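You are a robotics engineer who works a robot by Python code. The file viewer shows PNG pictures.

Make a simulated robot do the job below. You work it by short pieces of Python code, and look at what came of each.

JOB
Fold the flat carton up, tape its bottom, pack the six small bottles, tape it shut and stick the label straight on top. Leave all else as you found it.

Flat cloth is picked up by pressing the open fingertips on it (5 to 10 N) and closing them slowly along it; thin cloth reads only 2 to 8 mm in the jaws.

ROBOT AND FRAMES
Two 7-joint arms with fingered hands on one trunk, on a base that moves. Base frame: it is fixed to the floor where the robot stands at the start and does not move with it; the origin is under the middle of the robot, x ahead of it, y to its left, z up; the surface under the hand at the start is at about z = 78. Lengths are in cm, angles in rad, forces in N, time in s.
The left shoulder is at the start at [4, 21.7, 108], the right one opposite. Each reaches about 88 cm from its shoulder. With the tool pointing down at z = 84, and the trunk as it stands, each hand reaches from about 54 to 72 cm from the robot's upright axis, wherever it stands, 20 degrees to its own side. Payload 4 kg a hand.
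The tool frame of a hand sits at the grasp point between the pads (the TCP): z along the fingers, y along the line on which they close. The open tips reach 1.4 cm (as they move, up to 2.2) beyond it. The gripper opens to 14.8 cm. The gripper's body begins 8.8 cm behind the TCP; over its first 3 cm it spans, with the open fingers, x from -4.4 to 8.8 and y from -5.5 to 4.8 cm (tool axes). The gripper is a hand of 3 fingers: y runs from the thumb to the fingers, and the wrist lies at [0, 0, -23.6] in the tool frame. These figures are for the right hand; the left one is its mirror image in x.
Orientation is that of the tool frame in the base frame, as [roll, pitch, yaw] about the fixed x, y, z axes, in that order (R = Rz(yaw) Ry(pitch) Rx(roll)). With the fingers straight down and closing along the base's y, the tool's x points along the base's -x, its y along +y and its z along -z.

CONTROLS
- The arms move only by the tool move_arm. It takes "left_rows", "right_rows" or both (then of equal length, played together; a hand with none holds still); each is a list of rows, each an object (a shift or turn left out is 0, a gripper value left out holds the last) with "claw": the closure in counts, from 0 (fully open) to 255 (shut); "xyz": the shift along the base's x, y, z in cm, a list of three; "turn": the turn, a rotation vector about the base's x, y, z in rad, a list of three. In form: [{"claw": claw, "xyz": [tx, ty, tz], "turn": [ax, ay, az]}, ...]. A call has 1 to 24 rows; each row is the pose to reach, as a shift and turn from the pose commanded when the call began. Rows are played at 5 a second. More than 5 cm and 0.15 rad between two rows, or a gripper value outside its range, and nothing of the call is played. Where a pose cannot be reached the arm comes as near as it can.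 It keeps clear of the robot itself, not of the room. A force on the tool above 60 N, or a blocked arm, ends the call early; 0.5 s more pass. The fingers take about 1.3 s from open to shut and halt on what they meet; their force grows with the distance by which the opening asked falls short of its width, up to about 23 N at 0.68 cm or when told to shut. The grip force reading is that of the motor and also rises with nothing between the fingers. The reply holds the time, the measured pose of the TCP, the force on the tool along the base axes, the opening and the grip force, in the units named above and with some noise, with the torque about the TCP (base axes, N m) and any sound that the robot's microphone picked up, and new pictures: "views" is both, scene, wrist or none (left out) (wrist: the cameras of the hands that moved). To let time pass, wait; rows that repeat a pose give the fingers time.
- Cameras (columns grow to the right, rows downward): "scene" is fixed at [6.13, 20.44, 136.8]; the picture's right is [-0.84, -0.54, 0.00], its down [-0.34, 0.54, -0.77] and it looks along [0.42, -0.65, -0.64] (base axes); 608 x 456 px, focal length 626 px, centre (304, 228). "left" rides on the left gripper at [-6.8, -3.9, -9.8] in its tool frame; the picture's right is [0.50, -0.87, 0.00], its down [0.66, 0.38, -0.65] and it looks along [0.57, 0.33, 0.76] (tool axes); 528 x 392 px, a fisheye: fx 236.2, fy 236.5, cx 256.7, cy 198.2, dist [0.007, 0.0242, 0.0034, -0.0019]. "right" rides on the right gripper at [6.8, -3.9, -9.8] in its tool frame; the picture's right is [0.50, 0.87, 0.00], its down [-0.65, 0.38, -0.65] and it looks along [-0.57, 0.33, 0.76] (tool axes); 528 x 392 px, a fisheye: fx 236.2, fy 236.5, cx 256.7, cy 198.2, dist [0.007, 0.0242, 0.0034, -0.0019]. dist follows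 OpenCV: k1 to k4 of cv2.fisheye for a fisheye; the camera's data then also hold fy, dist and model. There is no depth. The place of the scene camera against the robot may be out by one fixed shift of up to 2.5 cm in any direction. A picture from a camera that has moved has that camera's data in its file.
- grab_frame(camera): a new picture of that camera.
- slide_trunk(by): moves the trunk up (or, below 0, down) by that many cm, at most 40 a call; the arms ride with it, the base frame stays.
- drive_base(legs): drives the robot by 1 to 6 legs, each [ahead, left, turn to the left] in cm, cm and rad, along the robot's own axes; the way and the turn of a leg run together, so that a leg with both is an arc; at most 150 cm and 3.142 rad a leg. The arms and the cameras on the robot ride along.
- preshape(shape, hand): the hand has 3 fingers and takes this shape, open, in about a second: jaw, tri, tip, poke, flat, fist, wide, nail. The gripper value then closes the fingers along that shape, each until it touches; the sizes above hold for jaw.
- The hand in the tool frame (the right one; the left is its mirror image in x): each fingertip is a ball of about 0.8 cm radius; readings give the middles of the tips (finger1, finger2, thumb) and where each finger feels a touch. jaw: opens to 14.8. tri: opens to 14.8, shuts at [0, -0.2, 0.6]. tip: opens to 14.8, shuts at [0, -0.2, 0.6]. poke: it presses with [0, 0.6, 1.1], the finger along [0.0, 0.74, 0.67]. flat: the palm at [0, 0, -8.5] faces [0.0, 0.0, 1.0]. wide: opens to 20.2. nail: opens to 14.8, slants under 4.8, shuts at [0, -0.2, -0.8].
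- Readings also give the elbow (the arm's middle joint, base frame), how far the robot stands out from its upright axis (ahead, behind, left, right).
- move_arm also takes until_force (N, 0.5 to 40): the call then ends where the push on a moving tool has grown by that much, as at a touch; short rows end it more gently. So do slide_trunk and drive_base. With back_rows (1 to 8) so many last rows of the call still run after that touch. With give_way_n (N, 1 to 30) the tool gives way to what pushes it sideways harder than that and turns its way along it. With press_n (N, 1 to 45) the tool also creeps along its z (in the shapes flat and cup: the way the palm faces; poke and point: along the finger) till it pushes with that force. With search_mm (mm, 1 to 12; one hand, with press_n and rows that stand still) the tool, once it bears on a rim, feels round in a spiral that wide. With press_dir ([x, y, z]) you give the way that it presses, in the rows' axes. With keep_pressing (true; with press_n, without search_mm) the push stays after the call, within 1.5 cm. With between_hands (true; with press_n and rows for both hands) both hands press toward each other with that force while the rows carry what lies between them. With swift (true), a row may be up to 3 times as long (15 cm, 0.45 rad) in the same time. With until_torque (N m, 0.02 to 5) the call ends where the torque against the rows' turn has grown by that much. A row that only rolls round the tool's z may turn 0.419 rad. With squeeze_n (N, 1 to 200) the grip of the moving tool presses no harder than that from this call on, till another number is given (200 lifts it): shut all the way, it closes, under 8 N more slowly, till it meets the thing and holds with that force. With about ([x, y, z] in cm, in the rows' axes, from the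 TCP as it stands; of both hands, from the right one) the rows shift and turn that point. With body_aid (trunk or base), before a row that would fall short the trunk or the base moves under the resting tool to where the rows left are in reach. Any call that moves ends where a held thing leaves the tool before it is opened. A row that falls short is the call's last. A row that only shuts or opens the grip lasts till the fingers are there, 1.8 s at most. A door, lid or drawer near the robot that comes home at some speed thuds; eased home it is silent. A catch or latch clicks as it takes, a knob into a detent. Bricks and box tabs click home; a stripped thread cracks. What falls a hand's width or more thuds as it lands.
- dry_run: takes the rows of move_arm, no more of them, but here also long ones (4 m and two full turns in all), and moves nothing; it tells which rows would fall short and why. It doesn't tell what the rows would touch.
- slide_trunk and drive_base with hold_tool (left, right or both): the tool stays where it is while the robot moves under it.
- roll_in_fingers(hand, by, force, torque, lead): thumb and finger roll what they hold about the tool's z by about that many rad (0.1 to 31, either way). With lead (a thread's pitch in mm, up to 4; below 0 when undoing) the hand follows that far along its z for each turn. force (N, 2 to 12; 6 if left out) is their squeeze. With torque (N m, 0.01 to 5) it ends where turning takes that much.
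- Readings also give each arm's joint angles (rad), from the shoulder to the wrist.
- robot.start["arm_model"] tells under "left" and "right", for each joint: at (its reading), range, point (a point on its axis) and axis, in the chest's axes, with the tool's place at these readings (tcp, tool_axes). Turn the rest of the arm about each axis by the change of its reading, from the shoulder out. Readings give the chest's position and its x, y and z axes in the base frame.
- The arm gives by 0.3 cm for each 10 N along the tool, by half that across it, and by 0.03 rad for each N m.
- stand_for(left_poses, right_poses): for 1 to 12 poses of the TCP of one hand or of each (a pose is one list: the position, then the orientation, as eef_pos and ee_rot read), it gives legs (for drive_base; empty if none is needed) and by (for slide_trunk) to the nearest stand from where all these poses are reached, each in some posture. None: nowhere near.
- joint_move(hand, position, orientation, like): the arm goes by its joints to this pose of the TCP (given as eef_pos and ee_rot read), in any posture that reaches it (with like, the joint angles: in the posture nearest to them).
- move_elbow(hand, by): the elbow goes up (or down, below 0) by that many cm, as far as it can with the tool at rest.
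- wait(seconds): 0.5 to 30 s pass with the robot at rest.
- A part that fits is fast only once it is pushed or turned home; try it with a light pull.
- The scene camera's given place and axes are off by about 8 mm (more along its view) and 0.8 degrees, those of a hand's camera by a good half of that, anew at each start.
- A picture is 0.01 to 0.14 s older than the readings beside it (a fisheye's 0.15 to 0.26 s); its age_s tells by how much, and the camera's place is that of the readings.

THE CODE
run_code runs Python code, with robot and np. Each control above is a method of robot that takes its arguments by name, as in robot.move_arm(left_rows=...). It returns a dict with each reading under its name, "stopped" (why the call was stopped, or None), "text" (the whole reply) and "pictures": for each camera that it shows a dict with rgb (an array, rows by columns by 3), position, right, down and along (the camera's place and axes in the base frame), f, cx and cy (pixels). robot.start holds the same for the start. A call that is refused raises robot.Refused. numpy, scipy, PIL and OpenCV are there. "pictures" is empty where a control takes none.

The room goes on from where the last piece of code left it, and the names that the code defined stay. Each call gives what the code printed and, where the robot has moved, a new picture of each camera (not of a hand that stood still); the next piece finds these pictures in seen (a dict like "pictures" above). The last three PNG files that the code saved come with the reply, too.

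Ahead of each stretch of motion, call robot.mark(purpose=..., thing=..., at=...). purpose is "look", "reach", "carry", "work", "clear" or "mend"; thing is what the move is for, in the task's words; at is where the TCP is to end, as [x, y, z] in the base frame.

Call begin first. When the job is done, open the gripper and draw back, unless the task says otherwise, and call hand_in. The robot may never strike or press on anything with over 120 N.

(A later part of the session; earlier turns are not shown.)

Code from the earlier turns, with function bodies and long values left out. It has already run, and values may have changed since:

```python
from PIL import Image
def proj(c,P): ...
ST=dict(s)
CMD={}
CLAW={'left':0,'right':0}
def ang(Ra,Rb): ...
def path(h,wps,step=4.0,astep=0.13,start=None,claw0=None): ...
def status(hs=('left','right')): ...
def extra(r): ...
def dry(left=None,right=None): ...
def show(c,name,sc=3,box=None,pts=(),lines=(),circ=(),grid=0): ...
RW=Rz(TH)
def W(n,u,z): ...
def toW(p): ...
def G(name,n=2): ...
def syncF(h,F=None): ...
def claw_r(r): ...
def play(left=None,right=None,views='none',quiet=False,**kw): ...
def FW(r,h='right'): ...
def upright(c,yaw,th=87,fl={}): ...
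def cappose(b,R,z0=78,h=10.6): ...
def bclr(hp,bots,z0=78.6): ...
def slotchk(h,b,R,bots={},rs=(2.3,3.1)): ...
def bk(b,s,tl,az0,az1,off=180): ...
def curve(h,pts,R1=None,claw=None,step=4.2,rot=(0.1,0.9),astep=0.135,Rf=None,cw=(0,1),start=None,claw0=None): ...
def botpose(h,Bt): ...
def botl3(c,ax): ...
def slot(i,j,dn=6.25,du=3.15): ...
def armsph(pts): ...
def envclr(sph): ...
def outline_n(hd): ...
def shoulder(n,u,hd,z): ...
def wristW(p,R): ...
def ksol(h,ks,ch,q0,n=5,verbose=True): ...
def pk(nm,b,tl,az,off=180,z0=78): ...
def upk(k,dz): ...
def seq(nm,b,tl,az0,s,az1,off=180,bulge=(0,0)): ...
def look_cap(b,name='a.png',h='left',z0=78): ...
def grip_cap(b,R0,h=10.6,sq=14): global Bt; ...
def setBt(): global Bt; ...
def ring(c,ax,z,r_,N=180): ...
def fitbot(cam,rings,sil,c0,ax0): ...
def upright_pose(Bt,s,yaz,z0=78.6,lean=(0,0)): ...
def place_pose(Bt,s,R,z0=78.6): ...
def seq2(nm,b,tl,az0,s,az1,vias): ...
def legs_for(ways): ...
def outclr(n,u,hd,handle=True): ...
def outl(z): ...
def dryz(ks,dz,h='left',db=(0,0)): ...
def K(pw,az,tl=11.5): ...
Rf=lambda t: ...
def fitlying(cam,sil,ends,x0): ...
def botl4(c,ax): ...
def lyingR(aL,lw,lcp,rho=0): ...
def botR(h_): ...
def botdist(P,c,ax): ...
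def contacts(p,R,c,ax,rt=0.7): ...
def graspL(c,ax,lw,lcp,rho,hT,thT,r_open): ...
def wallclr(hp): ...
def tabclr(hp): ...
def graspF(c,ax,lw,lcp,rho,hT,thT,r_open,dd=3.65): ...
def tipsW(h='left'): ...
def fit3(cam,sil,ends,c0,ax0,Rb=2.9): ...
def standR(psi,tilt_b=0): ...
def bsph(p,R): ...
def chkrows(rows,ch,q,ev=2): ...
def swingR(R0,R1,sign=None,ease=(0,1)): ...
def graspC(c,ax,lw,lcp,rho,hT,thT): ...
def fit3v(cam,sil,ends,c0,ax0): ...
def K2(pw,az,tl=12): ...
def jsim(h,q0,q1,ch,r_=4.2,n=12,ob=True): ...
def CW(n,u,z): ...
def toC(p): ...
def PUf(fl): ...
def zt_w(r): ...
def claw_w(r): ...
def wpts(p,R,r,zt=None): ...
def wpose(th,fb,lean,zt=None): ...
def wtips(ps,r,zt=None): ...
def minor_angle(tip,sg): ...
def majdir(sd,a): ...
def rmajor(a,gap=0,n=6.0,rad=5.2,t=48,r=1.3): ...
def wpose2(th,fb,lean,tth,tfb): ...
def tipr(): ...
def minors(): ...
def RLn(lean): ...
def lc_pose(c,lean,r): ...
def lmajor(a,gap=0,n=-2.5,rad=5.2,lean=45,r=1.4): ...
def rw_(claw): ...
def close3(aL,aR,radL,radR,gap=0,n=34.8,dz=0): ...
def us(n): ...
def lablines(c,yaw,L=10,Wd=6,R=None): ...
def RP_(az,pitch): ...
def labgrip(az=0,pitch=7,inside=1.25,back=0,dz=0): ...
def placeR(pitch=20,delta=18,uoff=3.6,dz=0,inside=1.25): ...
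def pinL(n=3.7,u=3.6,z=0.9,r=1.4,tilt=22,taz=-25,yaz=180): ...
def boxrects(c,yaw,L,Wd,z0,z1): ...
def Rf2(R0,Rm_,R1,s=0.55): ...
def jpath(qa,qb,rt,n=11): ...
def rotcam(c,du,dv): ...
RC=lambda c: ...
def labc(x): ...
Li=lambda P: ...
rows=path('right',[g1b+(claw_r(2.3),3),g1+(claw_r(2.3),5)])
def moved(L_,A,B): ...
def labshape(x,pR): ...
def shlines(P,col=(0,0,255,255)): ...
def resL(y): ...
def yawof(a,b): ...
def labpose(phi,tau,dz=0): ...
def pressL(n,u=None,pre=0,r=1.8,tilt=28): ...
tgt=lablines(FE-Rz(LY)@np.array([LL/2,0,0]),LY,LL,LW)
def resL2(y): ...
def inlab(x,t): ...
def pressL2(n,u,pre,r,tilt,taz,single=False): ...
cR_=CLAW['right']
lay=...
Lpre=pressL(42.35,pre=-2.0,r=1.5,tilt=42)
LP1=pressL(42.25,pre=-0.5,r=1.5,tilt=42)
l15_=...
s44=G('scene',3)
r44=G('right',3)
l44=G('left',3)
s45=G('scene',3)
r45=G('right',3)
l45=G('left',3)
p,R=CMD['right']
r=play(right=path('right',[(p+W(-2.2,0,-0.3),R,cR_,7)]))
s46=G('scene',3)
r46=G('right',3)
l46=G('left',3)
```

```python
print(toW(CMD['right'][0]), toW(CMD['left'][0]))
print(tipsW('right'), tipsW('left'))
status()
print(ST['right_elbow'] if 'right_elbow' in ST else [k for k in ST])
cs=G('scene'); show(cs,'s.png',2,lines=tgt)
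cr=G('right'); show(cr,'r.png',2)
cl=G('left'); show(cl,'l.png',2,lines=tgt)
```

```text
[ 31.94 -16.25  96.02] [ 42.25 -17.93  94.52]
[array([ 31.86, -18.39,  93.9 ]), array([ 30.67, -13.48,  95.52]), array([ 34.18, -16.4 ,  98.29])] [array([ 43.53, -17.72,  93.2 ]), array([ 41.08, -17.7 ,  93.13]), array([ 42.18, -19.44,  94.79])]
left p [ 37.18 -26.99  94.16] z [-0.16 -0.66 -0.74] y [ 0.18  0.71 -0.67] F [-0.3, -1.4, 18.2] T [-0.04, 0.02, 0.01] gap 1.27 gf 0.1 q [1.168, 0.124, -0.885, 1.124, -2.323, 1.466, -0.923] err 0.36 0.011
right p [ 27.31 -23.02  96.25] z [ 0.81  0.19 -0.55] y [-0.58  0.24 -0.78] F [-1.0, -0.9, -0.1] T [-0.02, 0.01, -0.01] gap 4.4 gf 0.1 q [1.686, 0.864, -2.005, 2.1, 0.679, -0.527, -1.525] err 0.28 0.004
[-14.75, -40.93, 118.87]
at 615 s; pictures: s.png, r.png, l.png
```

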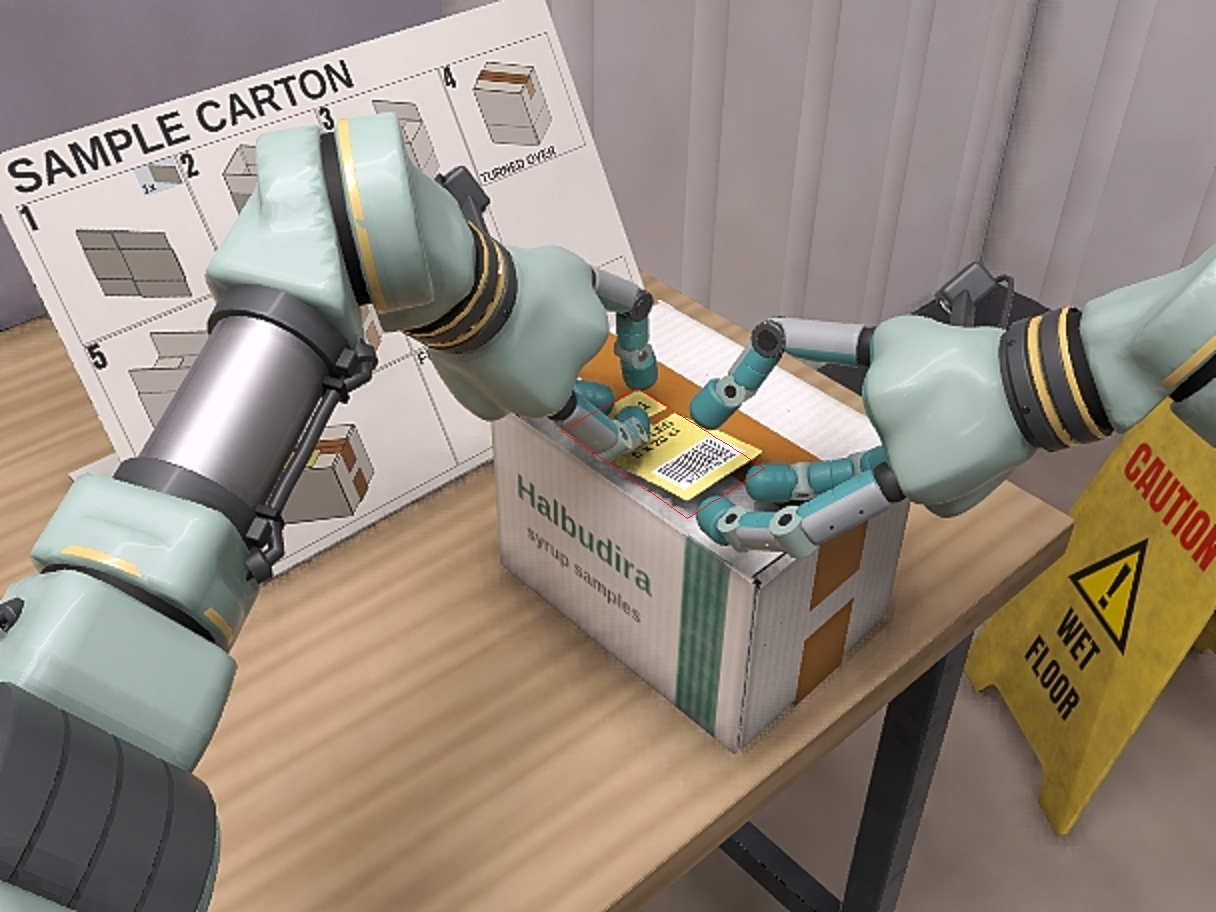

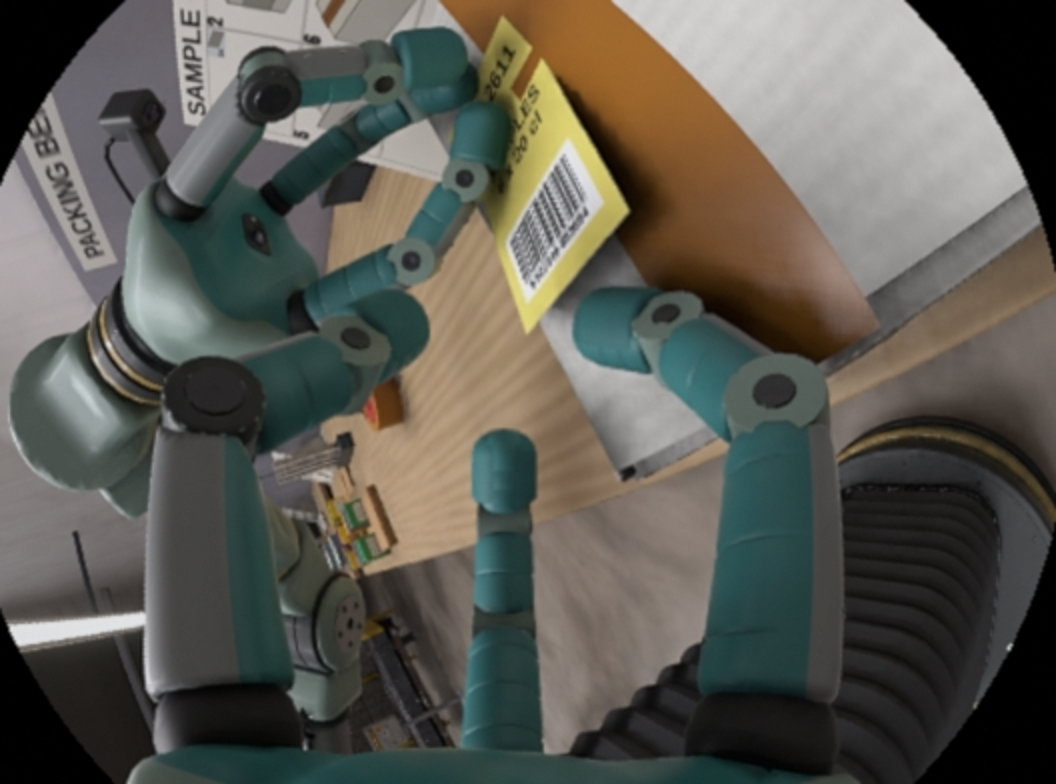

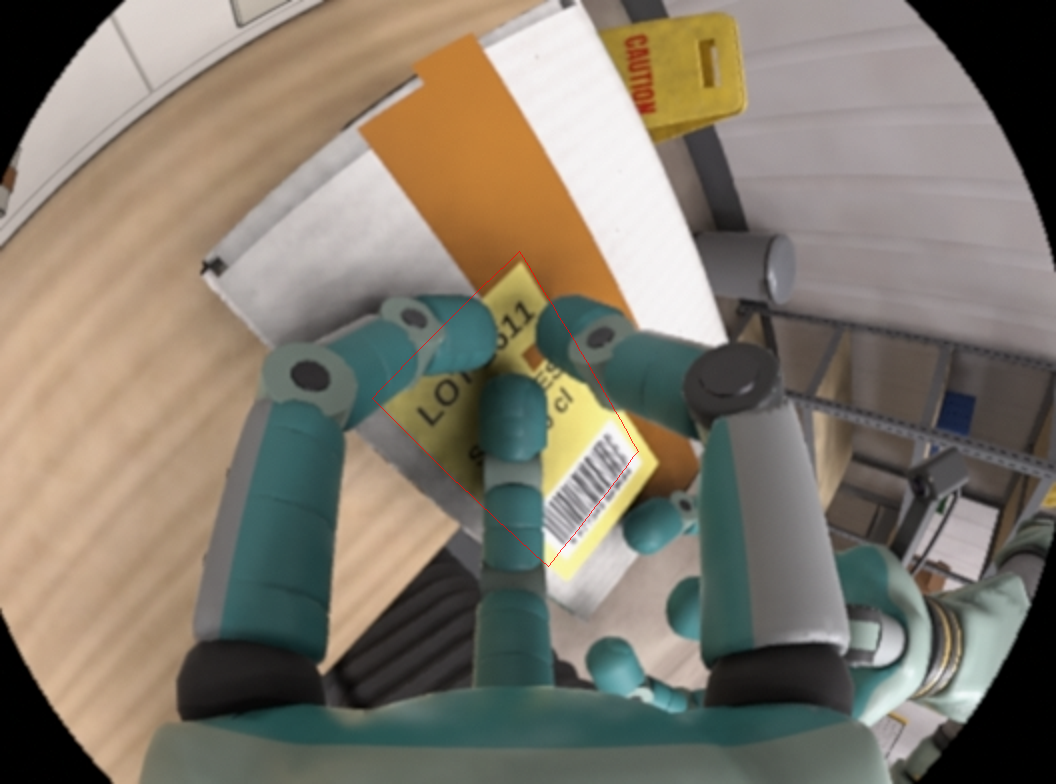

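```python
R0=CMD['right'][1]
print(RW.T@R0[:,2], RW.T@RP_(30,22)[:,2], ang(R0,RP_(30,22)))
pr=curve('right',[W(29.5,-18.5,98.2),W(26.5,-25,101.5),W(24.5,-33,103)],R1=RP_(30,22),claw=claw_r(5),rot=(0.1,1.0),cw=(0.3,1))
print(len(pr)); dry(right=pr)
for q in pr: print(toW(q[0]))
```

```text
[ 0.75  0.37 -0.55] [ 0.8   0.46 -0.37] 0.4604705513065033
5
every row is in reach
right fingertips at the last pose, as now bent (base frame): [[17.2, -40.1, 101.6], [15.7, -35.1, 101.6], [18.1, -37.1, 105.7]]
[ 29.45 -18.56  98.24]
[ 27.73 -21.68 100.16]
[ 26.41 -25.25 101.57]
[ 25.3  -29.05 102.5 ]
[ 24.5 -33.  103. ]
at 615 s; pictures: scene
```

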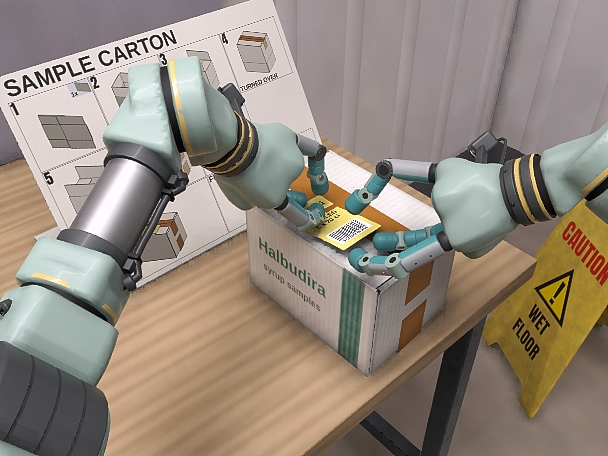

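```python
robot.mark(purpose='clear',thing='label',at=[float(x) for x in pr[-1][0]])
r=play(right=pr)
status(['left'])
cs=G('scene'); show(cs,'s.png',4,box=(230,130,470,330),lines=tgt)
cr=G('right'); show(cr,'r.png',2)
cl=G('left'); show(cl,'l.png',2,lines=tgt)
```

```text
> left_still pressing with: 18
   > left_touch: [[-0.96, 0.96, 1.56], [0.98, 0.99, 1.53], -]
   > right joints allow a turn about the tool's z of: [4.712, -1.92]
right p [ 16.34 -37.7  103.3 ] z [ 0.89  0.27 -0.37] y [-0.36 -0.11 -0.93] F [0.8, 0.3, 0.0] T [0.0, 0.02, 0.02] gap 8.31 gf 0.1 q [2.187, 1.253, -2.513, 1.913, -0.066, 0.335, -1.737] err 0.32 0.002
left p [ 37.22 -27.02  94.17] z [-0.15 -0.66 -0.74] y [ 0.18  0.71 -0.67] F [1.6, -0.9, 18.0] T [-0.06, -0.06, 0.04] gap 1.33 gf 0.0 q [1.166, 0.127, -0.885, 1.127, -2.325, 1.464, -0.922] err 0.36 0.013
at 618 s; pictures: scene, right, s.png, r.png, l.png
```

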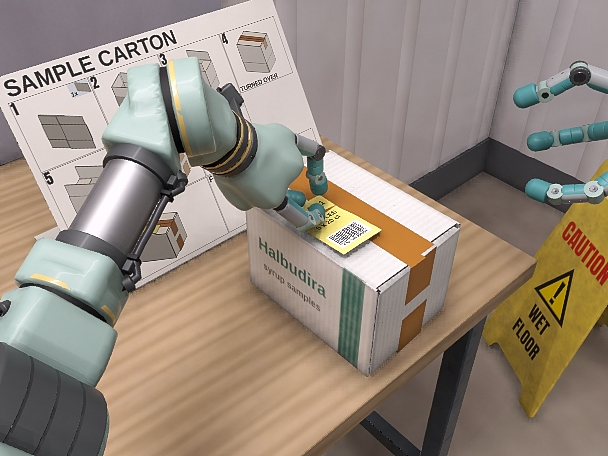

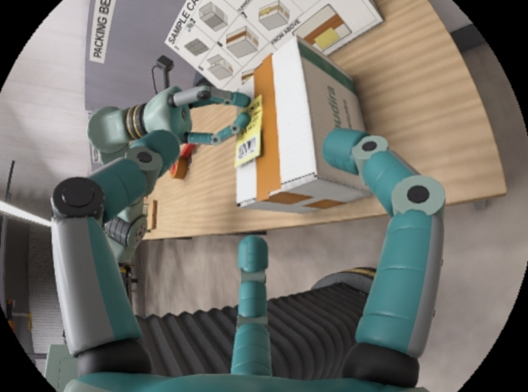

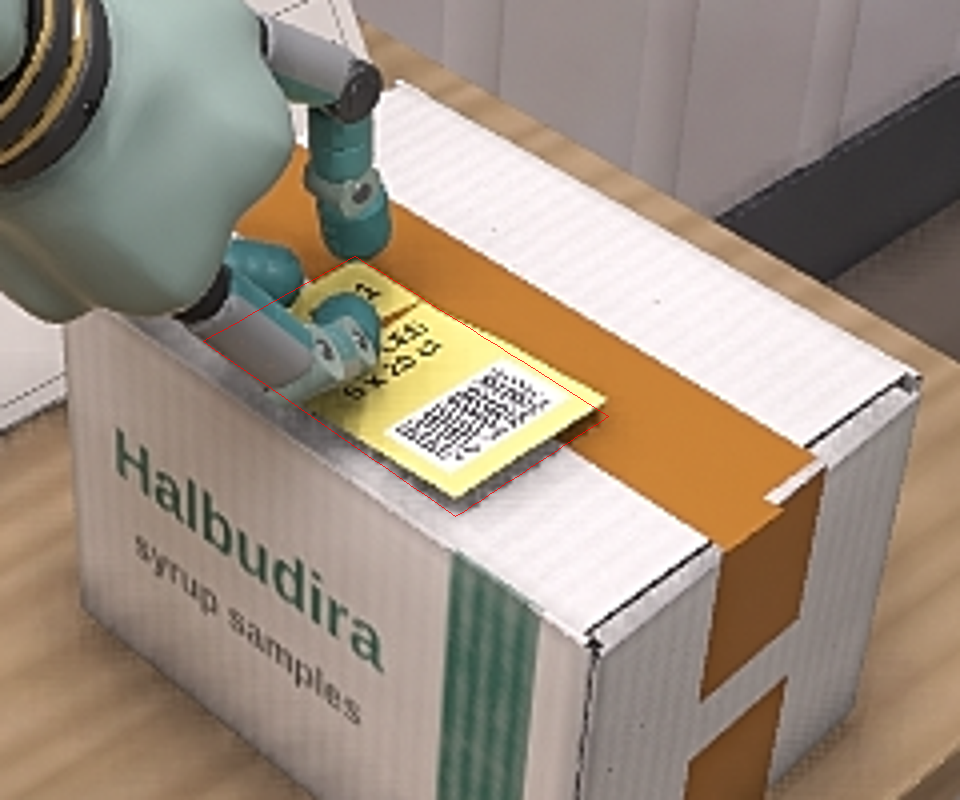

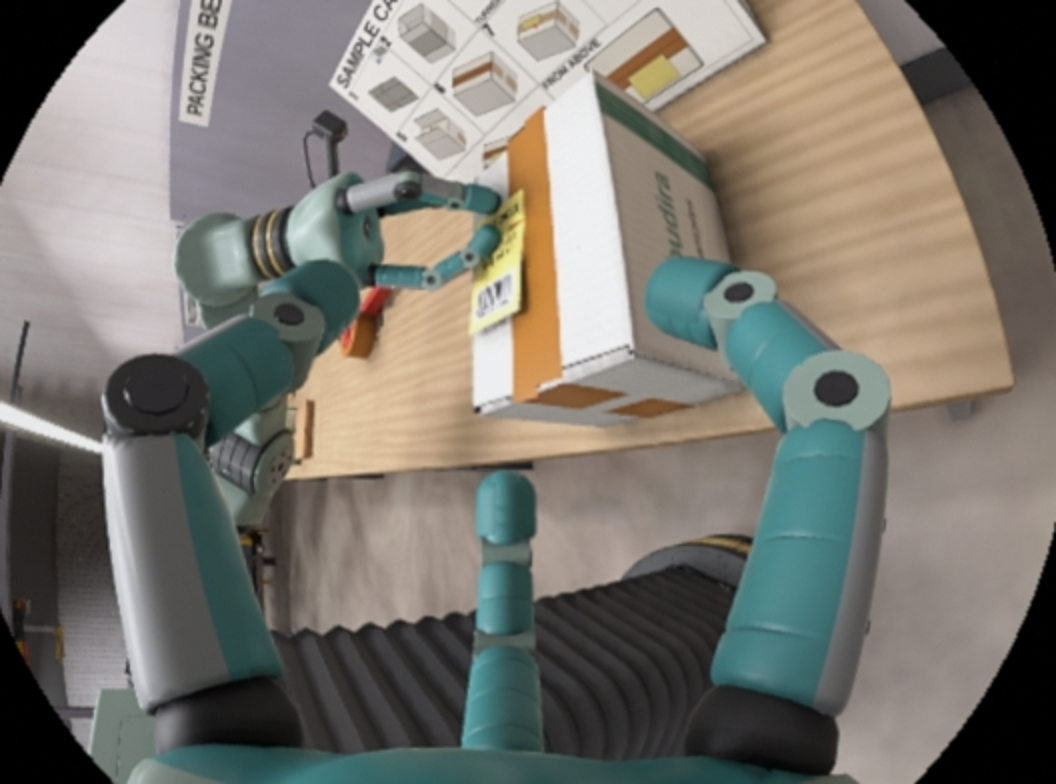

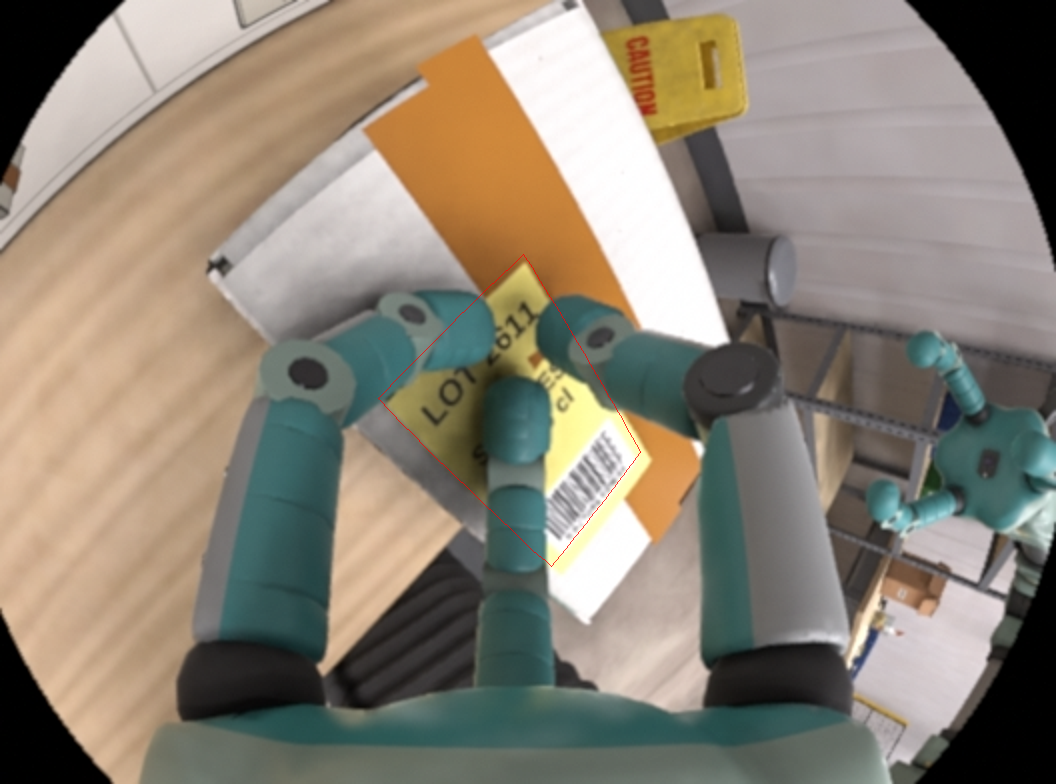

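```python
syncF('left')
P0=pressL(42.25,r=1.5,tilt=42); P1=pressL(38.8,r=1.5,tilt=42); P2=pressL(35.5,r=1.5,tilt=42)
print(toW(CMD['left'][0]),toW(P0[0]),toW(P1[0]),toW(P2[0]))
up=np.array([0,0,1.0])
hop=[(P0[0]+up*1.0,P0[1],P0[2]),((P0[0]+P1[0])/2+up*1.5,P1[1],P1[2]),(P1[0]+up*1.0,P1[1],P1[2]),(P1[0]+up*0.1,P1[1],P1[2])]
dry(left=hop+[(P2[0]+up,P2[1],P2[2]),P2])
```

```text
[ 42.32 -18.08  93.76] [ 42.25 -17.93  94.02] [ 38.8  -17.87  94.02] [ 35.5  -17.81  94.02]
every row is in reach
left fingertips at the last pose, as now bent (base frame): [[32.0, -25.2, 92.3], [29.4, -24.6, 92.3], [30.3, -26.5, 93.8]]
at 618 s; pictures: scene
```

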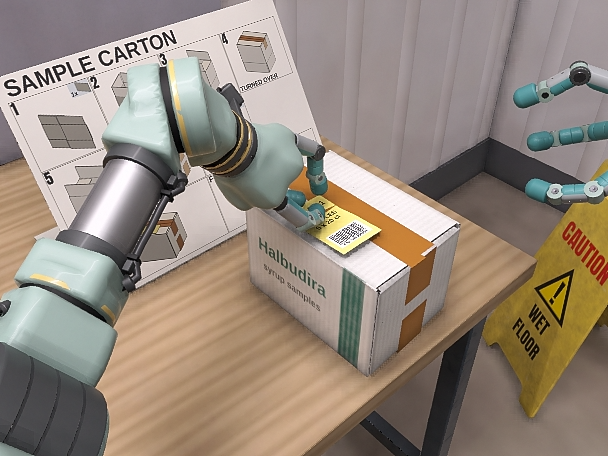

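```python
robot.mark(purpose='work',thing='label',at=[float(x) for x in P1[0]])
r=play(left=hop)
cl=G('left'); show(cl,'l0.png',2,lines=tgt)
cs=G('scene'); show(cs,'s0.png',4,box=(230,130,470,330),lines=tgt)
```

```text
> left_touch: [[-0.95, 1.1, 1.48], [1.0, 1.06, 1.45], -]
   > left joints allow a turn about the tool's z of: [2.443, -4.014]
left p [ 34.07 -25.93  94.05] z [-0.16 -0.65 -0.75] y [ 0.18  0.72 -0.67] F [2.3, 2.8, 13.0] T [0.05, -0.02, -0.05] gap 1.42 gf 0.0 q [1.134, 0.162, -0.918, 1.304, -2.37, 1.496, -0.784] err 0.36 0.006
at 620 s; pictures: scene, left, l0.png, s0.png
```

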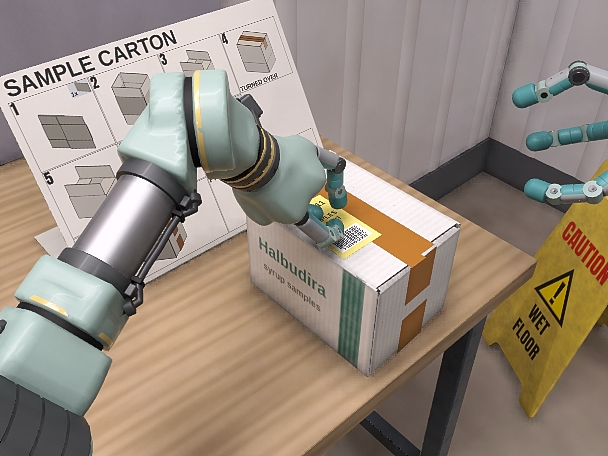

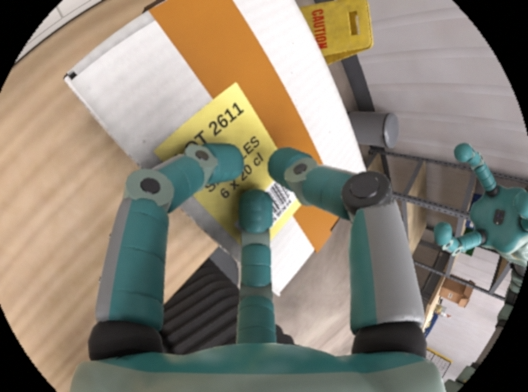

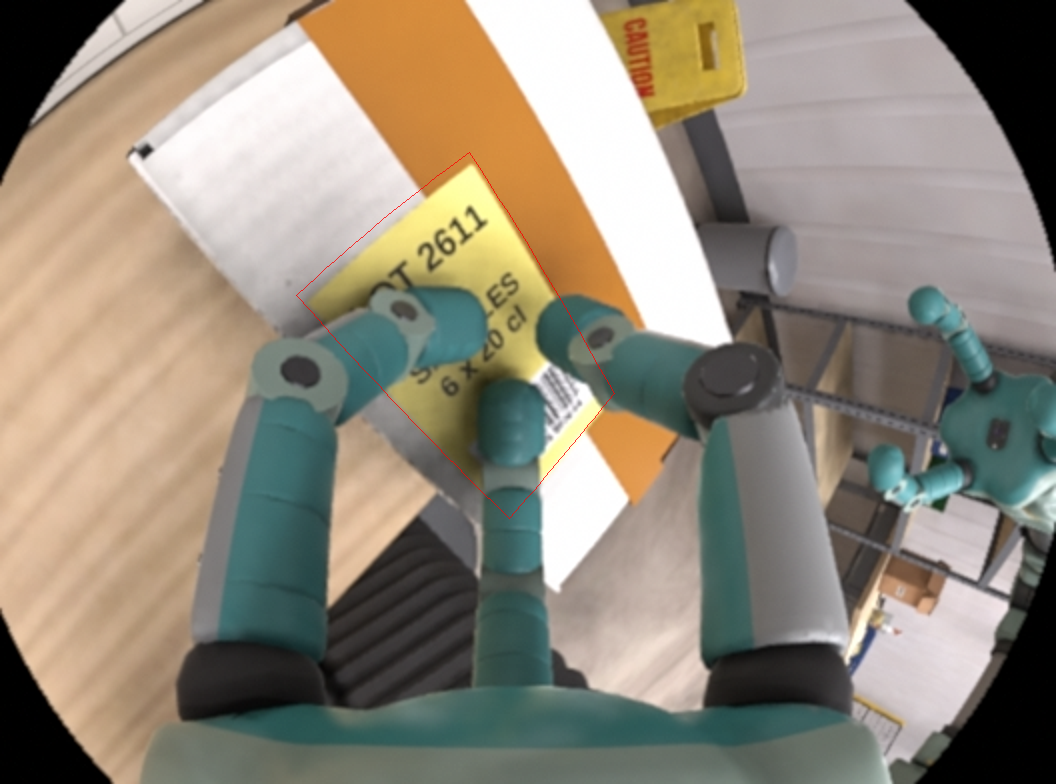

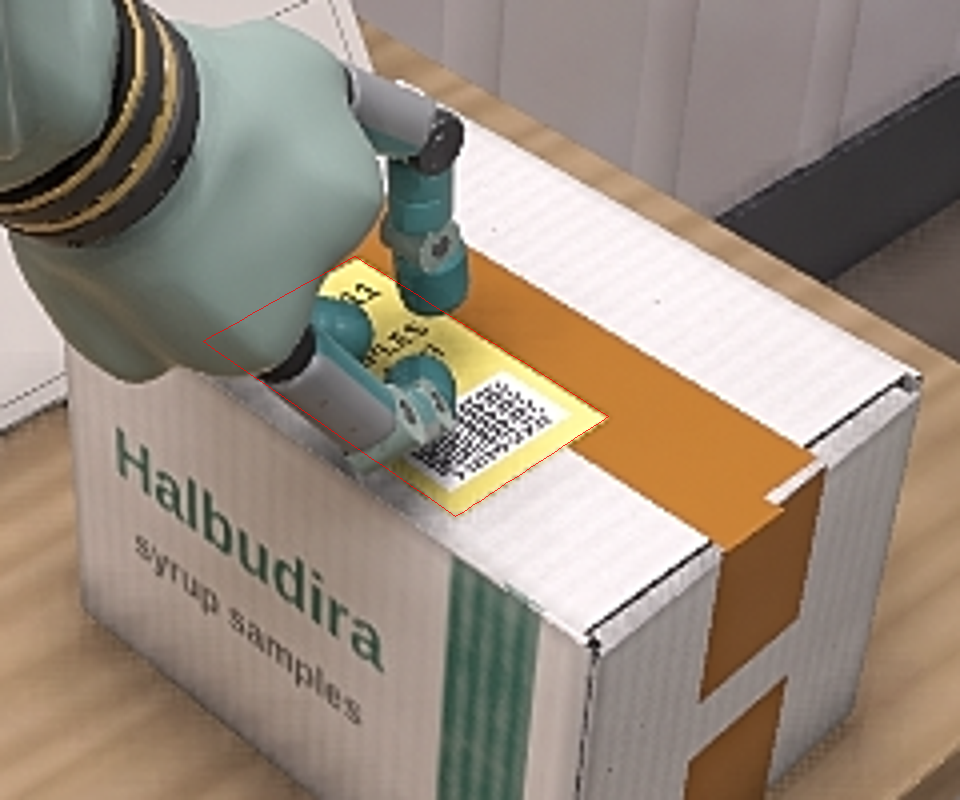

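```python
r=play(left=[hop[-1]]*7,press_n=18,press_dir=[0,0,-1])
syncF('left')
P2=pressL(35.6,r=1.5,tilt=42)
robot.mark(purpose='work',thing='label',at=[float(x) for x in P2[0]])
hop2=[(P1[0]+up*1.0,P1[1],P1[2]),((P2[0]+P1[0])/2+up*1.4,P1[1],P1[2]),(P2[0]+up*1.0,P1[1],P1[2]),(P2[0]+up*0.15,P1[1],P1[2])]
r=play(left=hop2)
r=play(left=[hop2[-1]]*8,press_n=18,press_dir=[0,0,-1])
print(tipsW('left'))
cl=G('left'); show(cl,'l0.png',2,lines=tgt)
cs=G('scene'); show(cs,'s0.png',4,box=(230,130,470,330),lines=tgt)
```

```text
> left_mean force: [2.36, 3.79, 16.73]
   > left_touch: [[-0.8, 0.95, 1.36], [0.83, 0.9, 1.52], -]
   > right_mean force: [-0.27, 0.02, -0.08]
   > left joints allow a turn about the tool's z of: [2.443, -4.014]
left p [ 34.07 -25.76  93.94] z [-0.16 -0.65 -0.74] y [ 0.18  0.72 -0.67] F [1.0, 3.8, 18.9] T [0.02, 0.03, 0.01] gap 1.28 gf 0.1 q [1.129, 0.161, -0.918, 1.299, -2.367, 1.489, -0.787] err 0.50 0.003
   > left_touch: [[-1.12, 1.13, 1.51], [0.61, 1.39, 1.34], -]
   > left joints allow a turn about the tool's z of: [2.618, -4.014]
left p [ 30.77 -25.34  94.22] z [-0.16 -0.64 -0.75] y [ 0.18  0.73 -0.66] F [3.0, 2.6, 10.0] T [0.05, -0.01, -0.04] gap 1.37 gf 0.1 q [1.108, 0.176, -0.948, 1.447, -2.419, 1.51, -0.663] err 0.11 0.007
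   > left_mean force: [2.39, 2.55, 15.98]
   > left_touch: [[-0.79, 0.95, 1.38], [0.9, 0.92, 1.41], -]
   > right_mean force: [0.16, -0.04, 0.1]
   > left joints allow a turn about the tool's z of: [2.618, -4.014]
left p [ 30.65 -25.49  93.93] z [-0.16 -0.65 -0.74] y [ 0.18  0.72 -0.67] F [0.9, 1.1, 20.1] T [-0.02, 0.07, -0.01] gap 1.32 gf 0.1 q [1.098, 0.176, -0.946, 1.443, -2.416, 1.494, -0.667] err 0.27 0.003
[array([ 36.66, -17.86,  93.12]), array([ 34.35, -17.85,  93.23]), array([ 35.49, -19.45,  94.56])]
at 625 s; pictures: scene, left, l0.png, s0.png
```

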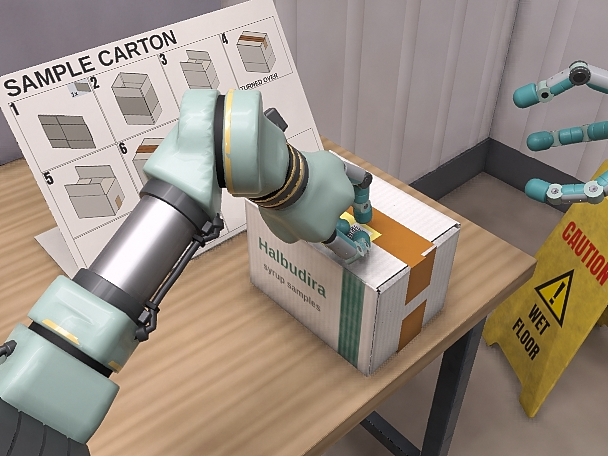

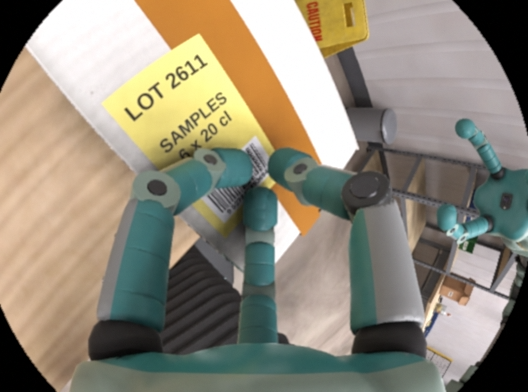

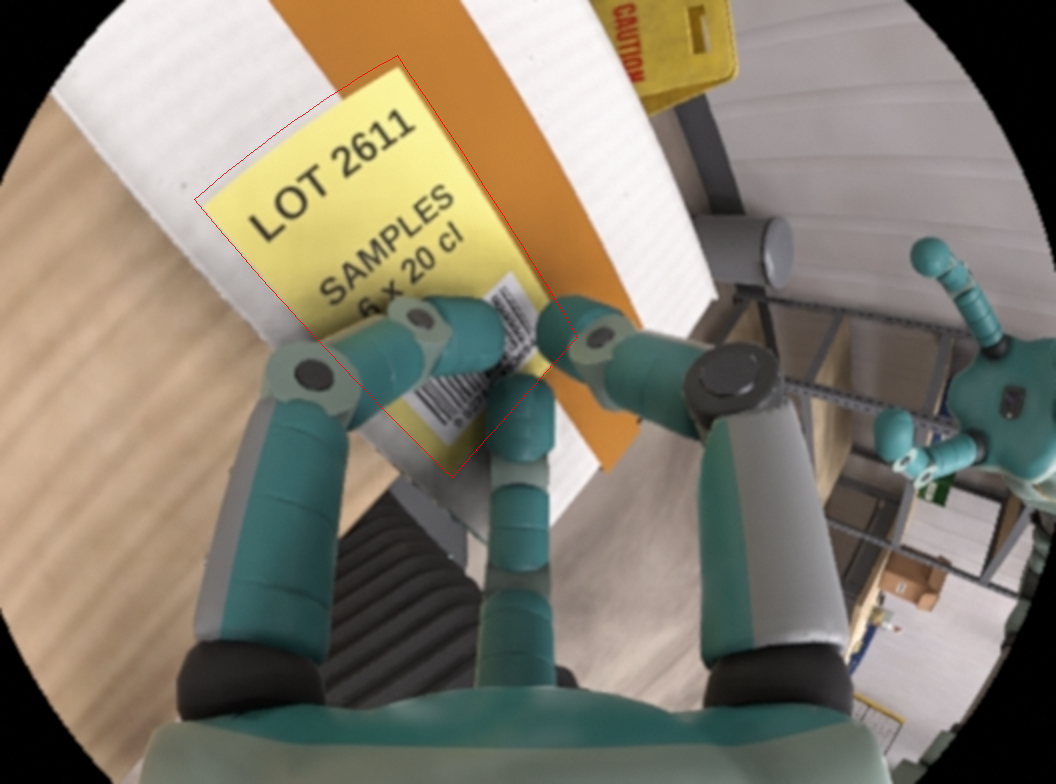

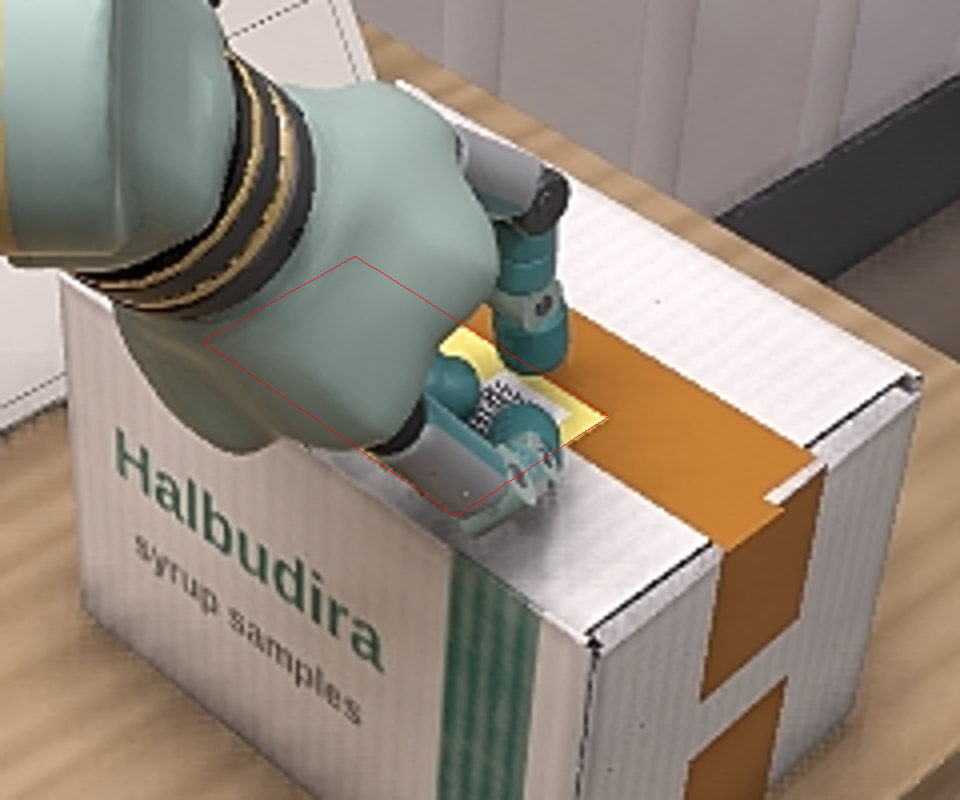

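```python
syncF('left')
p0=toW(CMD['left'][0]); print(p0)
pl=curve('left',[W(p0[0],p0[1]+0.2,96.5),W(p0[0]+0.5,p0[1]+2.5,100.5),W(p0[0]+0.5,p0[1]+6,103)],claw=claw_r(5),cw=(0.3,1),step=3.0)
dry(left=pl)
robot.mark(purpose='clear',thing='label',at=[float(x) for x in pl[-1][0]])
r=play(left=pl)
cl=G('left',3); show(cl,'l0.png',2)
cs=G('scene',3); show(cs,'s0.png',4,box=(230,130,470,330))
cr=G('right',3); show(cr,'r0.png',5,box=(200,20,390,230))
```

```text
[ 35.59 -18.12  93.45]
every row is in reach
left fingertips at the last pose, as now bent (base frame): [[33.5, -19.8, 101.5], [31.2, -19.2, 101.5], [32.1, -21.1, 102.8]]
   > left joints allow a turn about the tool's z of: [2.618, -4.014]
left p [ 32.41 -19.67 102.4 ] z [-0.16 -0.64 -0.75] y [ 0.17  0.73 -0.66] F [0.1, 0.1, -0.4] T [0.01, 0.04, 0.02] gap 8.35 gf 0.0 q [1.229, 0.318, -0.897, 1.613, -2.328, 1.676, -0.635] err 0.65 0.018
at 627 s; pictures: scene, left, l0.png, s0.png, r0.png
```

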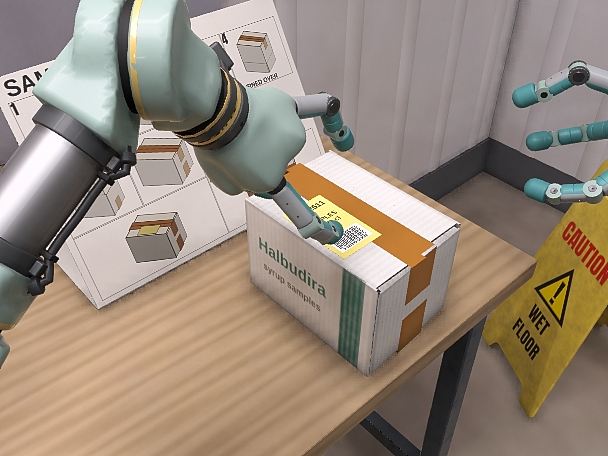

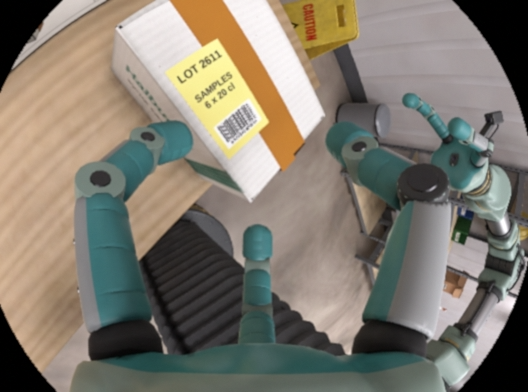

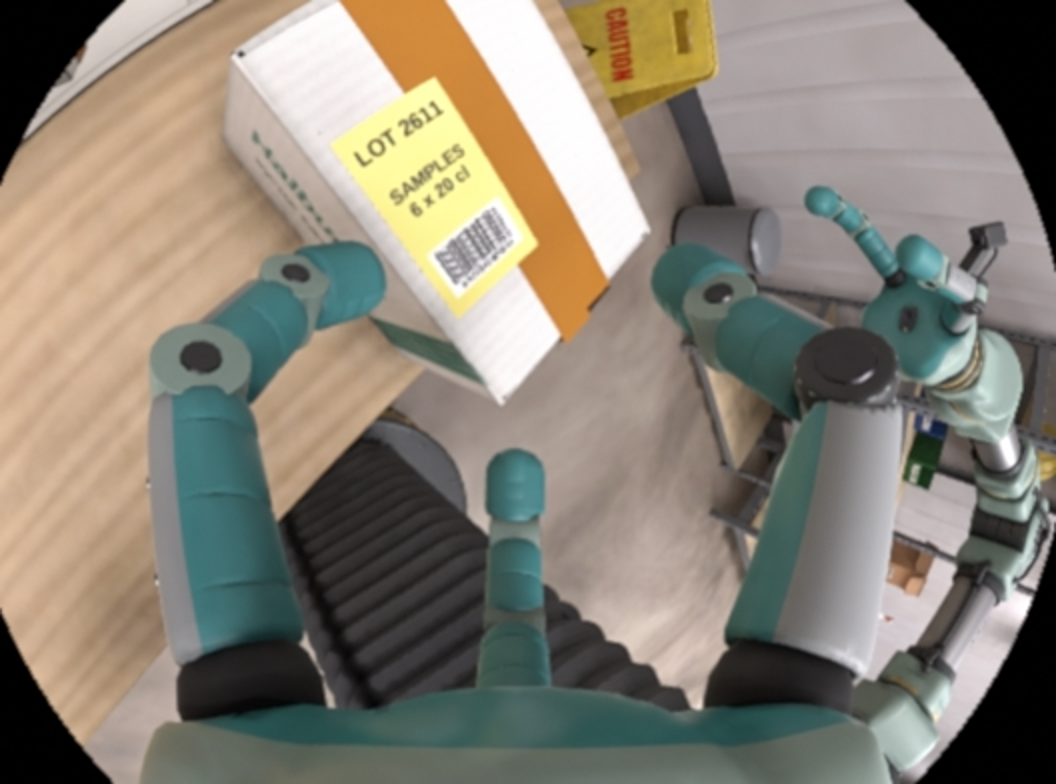

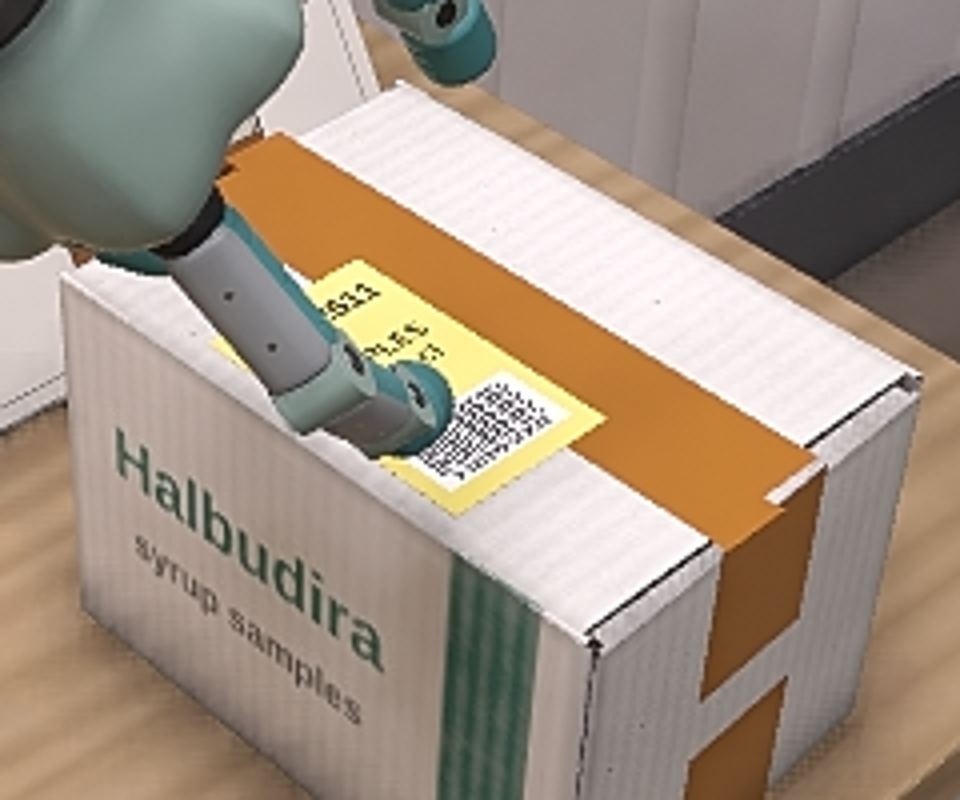

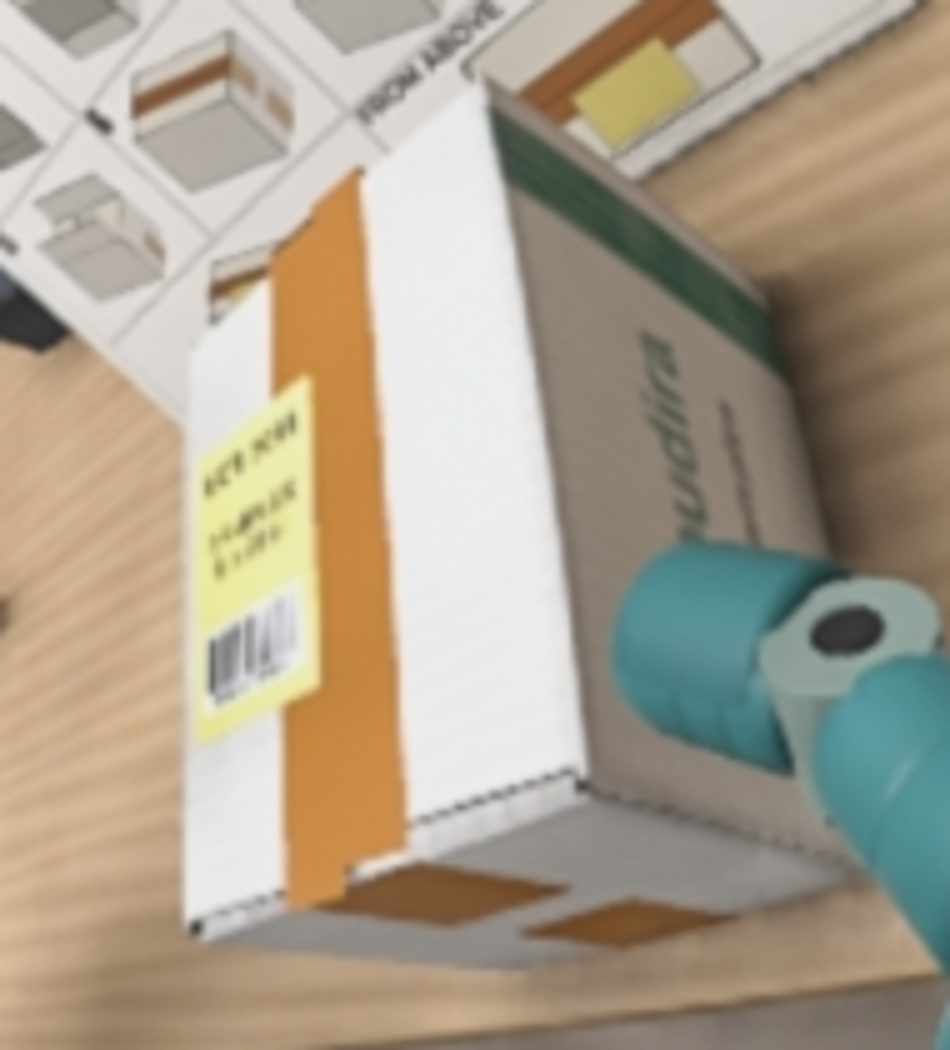

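```python
import cv2
def topview(c,z,n0,n1,u0,u1,s=30):
    nn=np.arange(n1,n0,-1/s); uu=np.arange(u1,u0,-1/s)
    N,U=np.meshgrid(nn,uu,indexing='ij')
    o=W(0,0,z); en=W(1,0,z)-o; eu=W(0,1,z)-o
    Pp=o+N.reshape(-1,1)*en+U.reshape(-1,1)*eu
    uv=np.asarray(proj(c,Pp),np.float32).reshape(N.shape+(2,))
    return cv2.remap(c['rgb'],uv[...,0],uv[...,1],cv2.INTER_CUBIC)
T1=topview(cl,92.25,26,52,-31,-11)
T2=topview(cs,92.25,26,52,-31,-11)
Image.fromarray(np.hstack([T1,T2])).save('top.png')
t=T1.astype(int)
m=((t[...,0]-t[...,2]>45)&(t[...,1]-t[...,2]>45)&(t[...,1]>190)).astype(np.uint8)
cn,_=cv2.findContours(m,cv2.RETR_EXTERNAL,cv2.CHAIN_APPROX_NONE); cn=max(cn,key=cv2.contourArea)
rect=cv2.minAreaRect(cn); print('label',np.array(rect[1])/30,rect[2],'centre',52-rect[0][1]/30,-11-rect[0][0]/30)
mo=((t[...,0]-t[...,1]>40)&(t[...,0]-t[...,2]>100)).astype(np.uint8)
rows=np.arange(150,660); xr=[np.nonzero(mo[y])[0].max() for y in rows]
print('tape right edge slope deg',np.degrees(np.arctan(np.polyfit(rows,xr,1)[0])))
rows=np.arange(int(rect[0][1])-120,int(rect[0][1])+120)
mf=np.zeros_like(m); cv2.drawContours(mf,[cn],-1,1,-1)
print('label edges',[np.degrees(np.arctan(np.polyfit(rows,[f(np.nonzero(mf[y])[0]) for y in rows],1)[0])) for f in (np.min,np.max)])
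```

```text
label [1.3  6.83] 0.0 centre 40.65 -11.65
Traceback (most recent call last):
  File "code335", line 17, in <module>
    rows=np.arange(150,660); xr=[np.nonzero(mo[y])[0].max() for y in rows]
                                 ~~~~~~~~~~~~~~~~~~~~~~~~^^
ValueError: zero-size array to reduction operation maximum which has no identity
at 627 s; pictures: top.png
```

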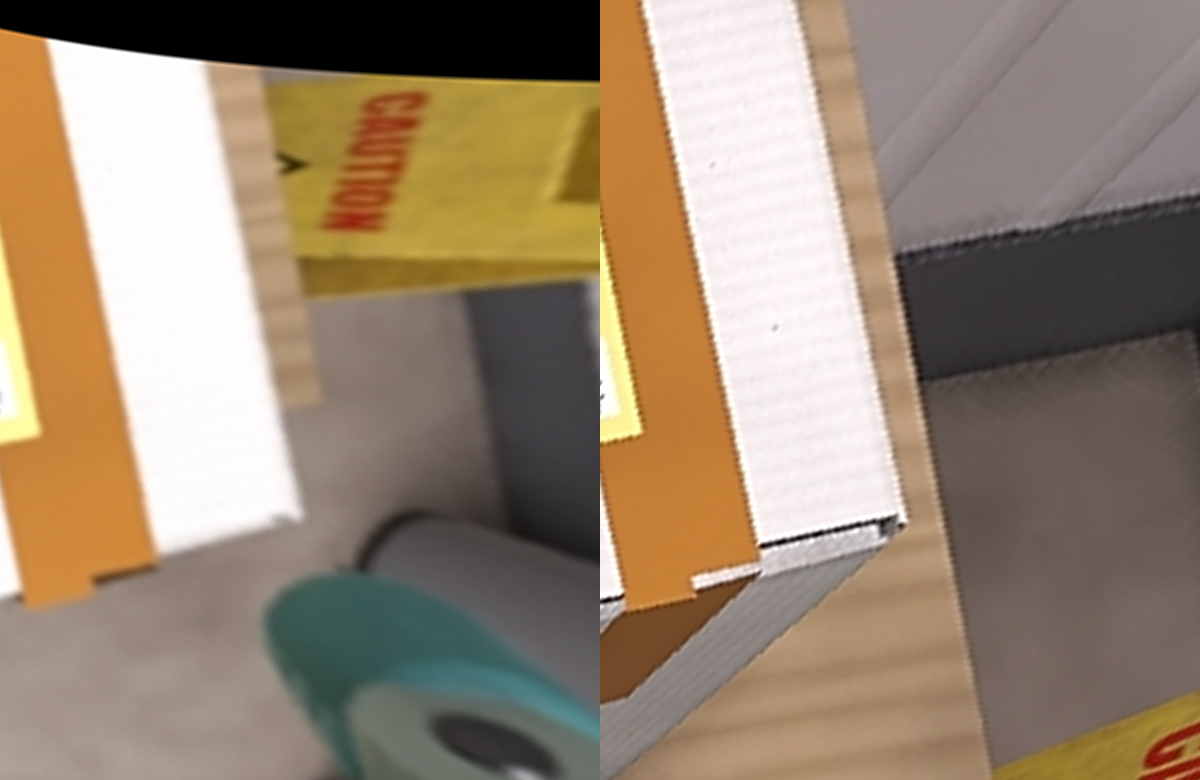

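```python
def topview(c,z,n0,n1,u0,u1,s=30):
    nn=np.arange(n1,n0,-1/s); uu=np.arange(u1,u0,-1/s)
    N,U=np.meshgrid(nn,uu,indexing='ij')
    Pp=np.c_[N.ravel(),U.ravel(),np.full(N.size,z)]
    uv=np.asarray(proj(c,Pp),np.float32).reshape(N.shape+(2,))
    return cv2.remap(c['rgb'],uv[...,0],uv[...,1],cv2.INTER_CUBIC)
T1=topview(cl,92.25,26,52,-31,-11)
T2=topview(cs,92.25,26,52,-31,-11)
Image.fromarray(np.hstack([T1,T2])).save('top.png')
t=T1.astype(int)
m=((t[...,0]-t[...,2]>45)&(t[...,1]-t[...,2]>45)&(t[...,1]>190)).astype(np.uint8)
cn,_=cv2.findContours(m,cv2.RETR_EXTERNAL,cv2.CHAIN_APPROX_NONE); cn=max(cn,key=cv2.contourArea)
rect=cv2.minAreaRect(cn); print('label',np.array(rect[1])/30,rect[2],'centre',52-rect[0][1]/30,-11-rect[0][0]/30)
mo=((t[...,0]-t[...,1]>40)&(t[...,0]-t[...,2]>100)).astype(np.uint8)
rows=np.array([y for y in range(150,660) if mo[y].any()]); xr=[np.nonzero(mo[y])[0].max() for y in rows]
print('tape right edge slope deg',np.degrees(np.arctan(np.polyfit(rows,xr,1)[0])))
rows=np.arange(int(rect[0][1])-120,int(rect[0][1])+120)
mf=np.zeros_like(m); cv2.drawContours(mf,[cn],-1,1,-1)
print('label edges',[np.degrees(np.arctan(np.polyfit(rows,[f(np.nonzero(mf[y])[0]) for y in rows],1)[0])) for f in (np.min,np.max)])
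```

```text
label [ 5.96 10.  ] 1.4320961236953735 centre 38.76392822265625 -17.62618153889974
tape right edge slope deg -0.9028144458590192
label edges [np.float64(-1.4446716613931885), np.float64(-1.485677678879774)]
at 627 s; pictures: top.png
```

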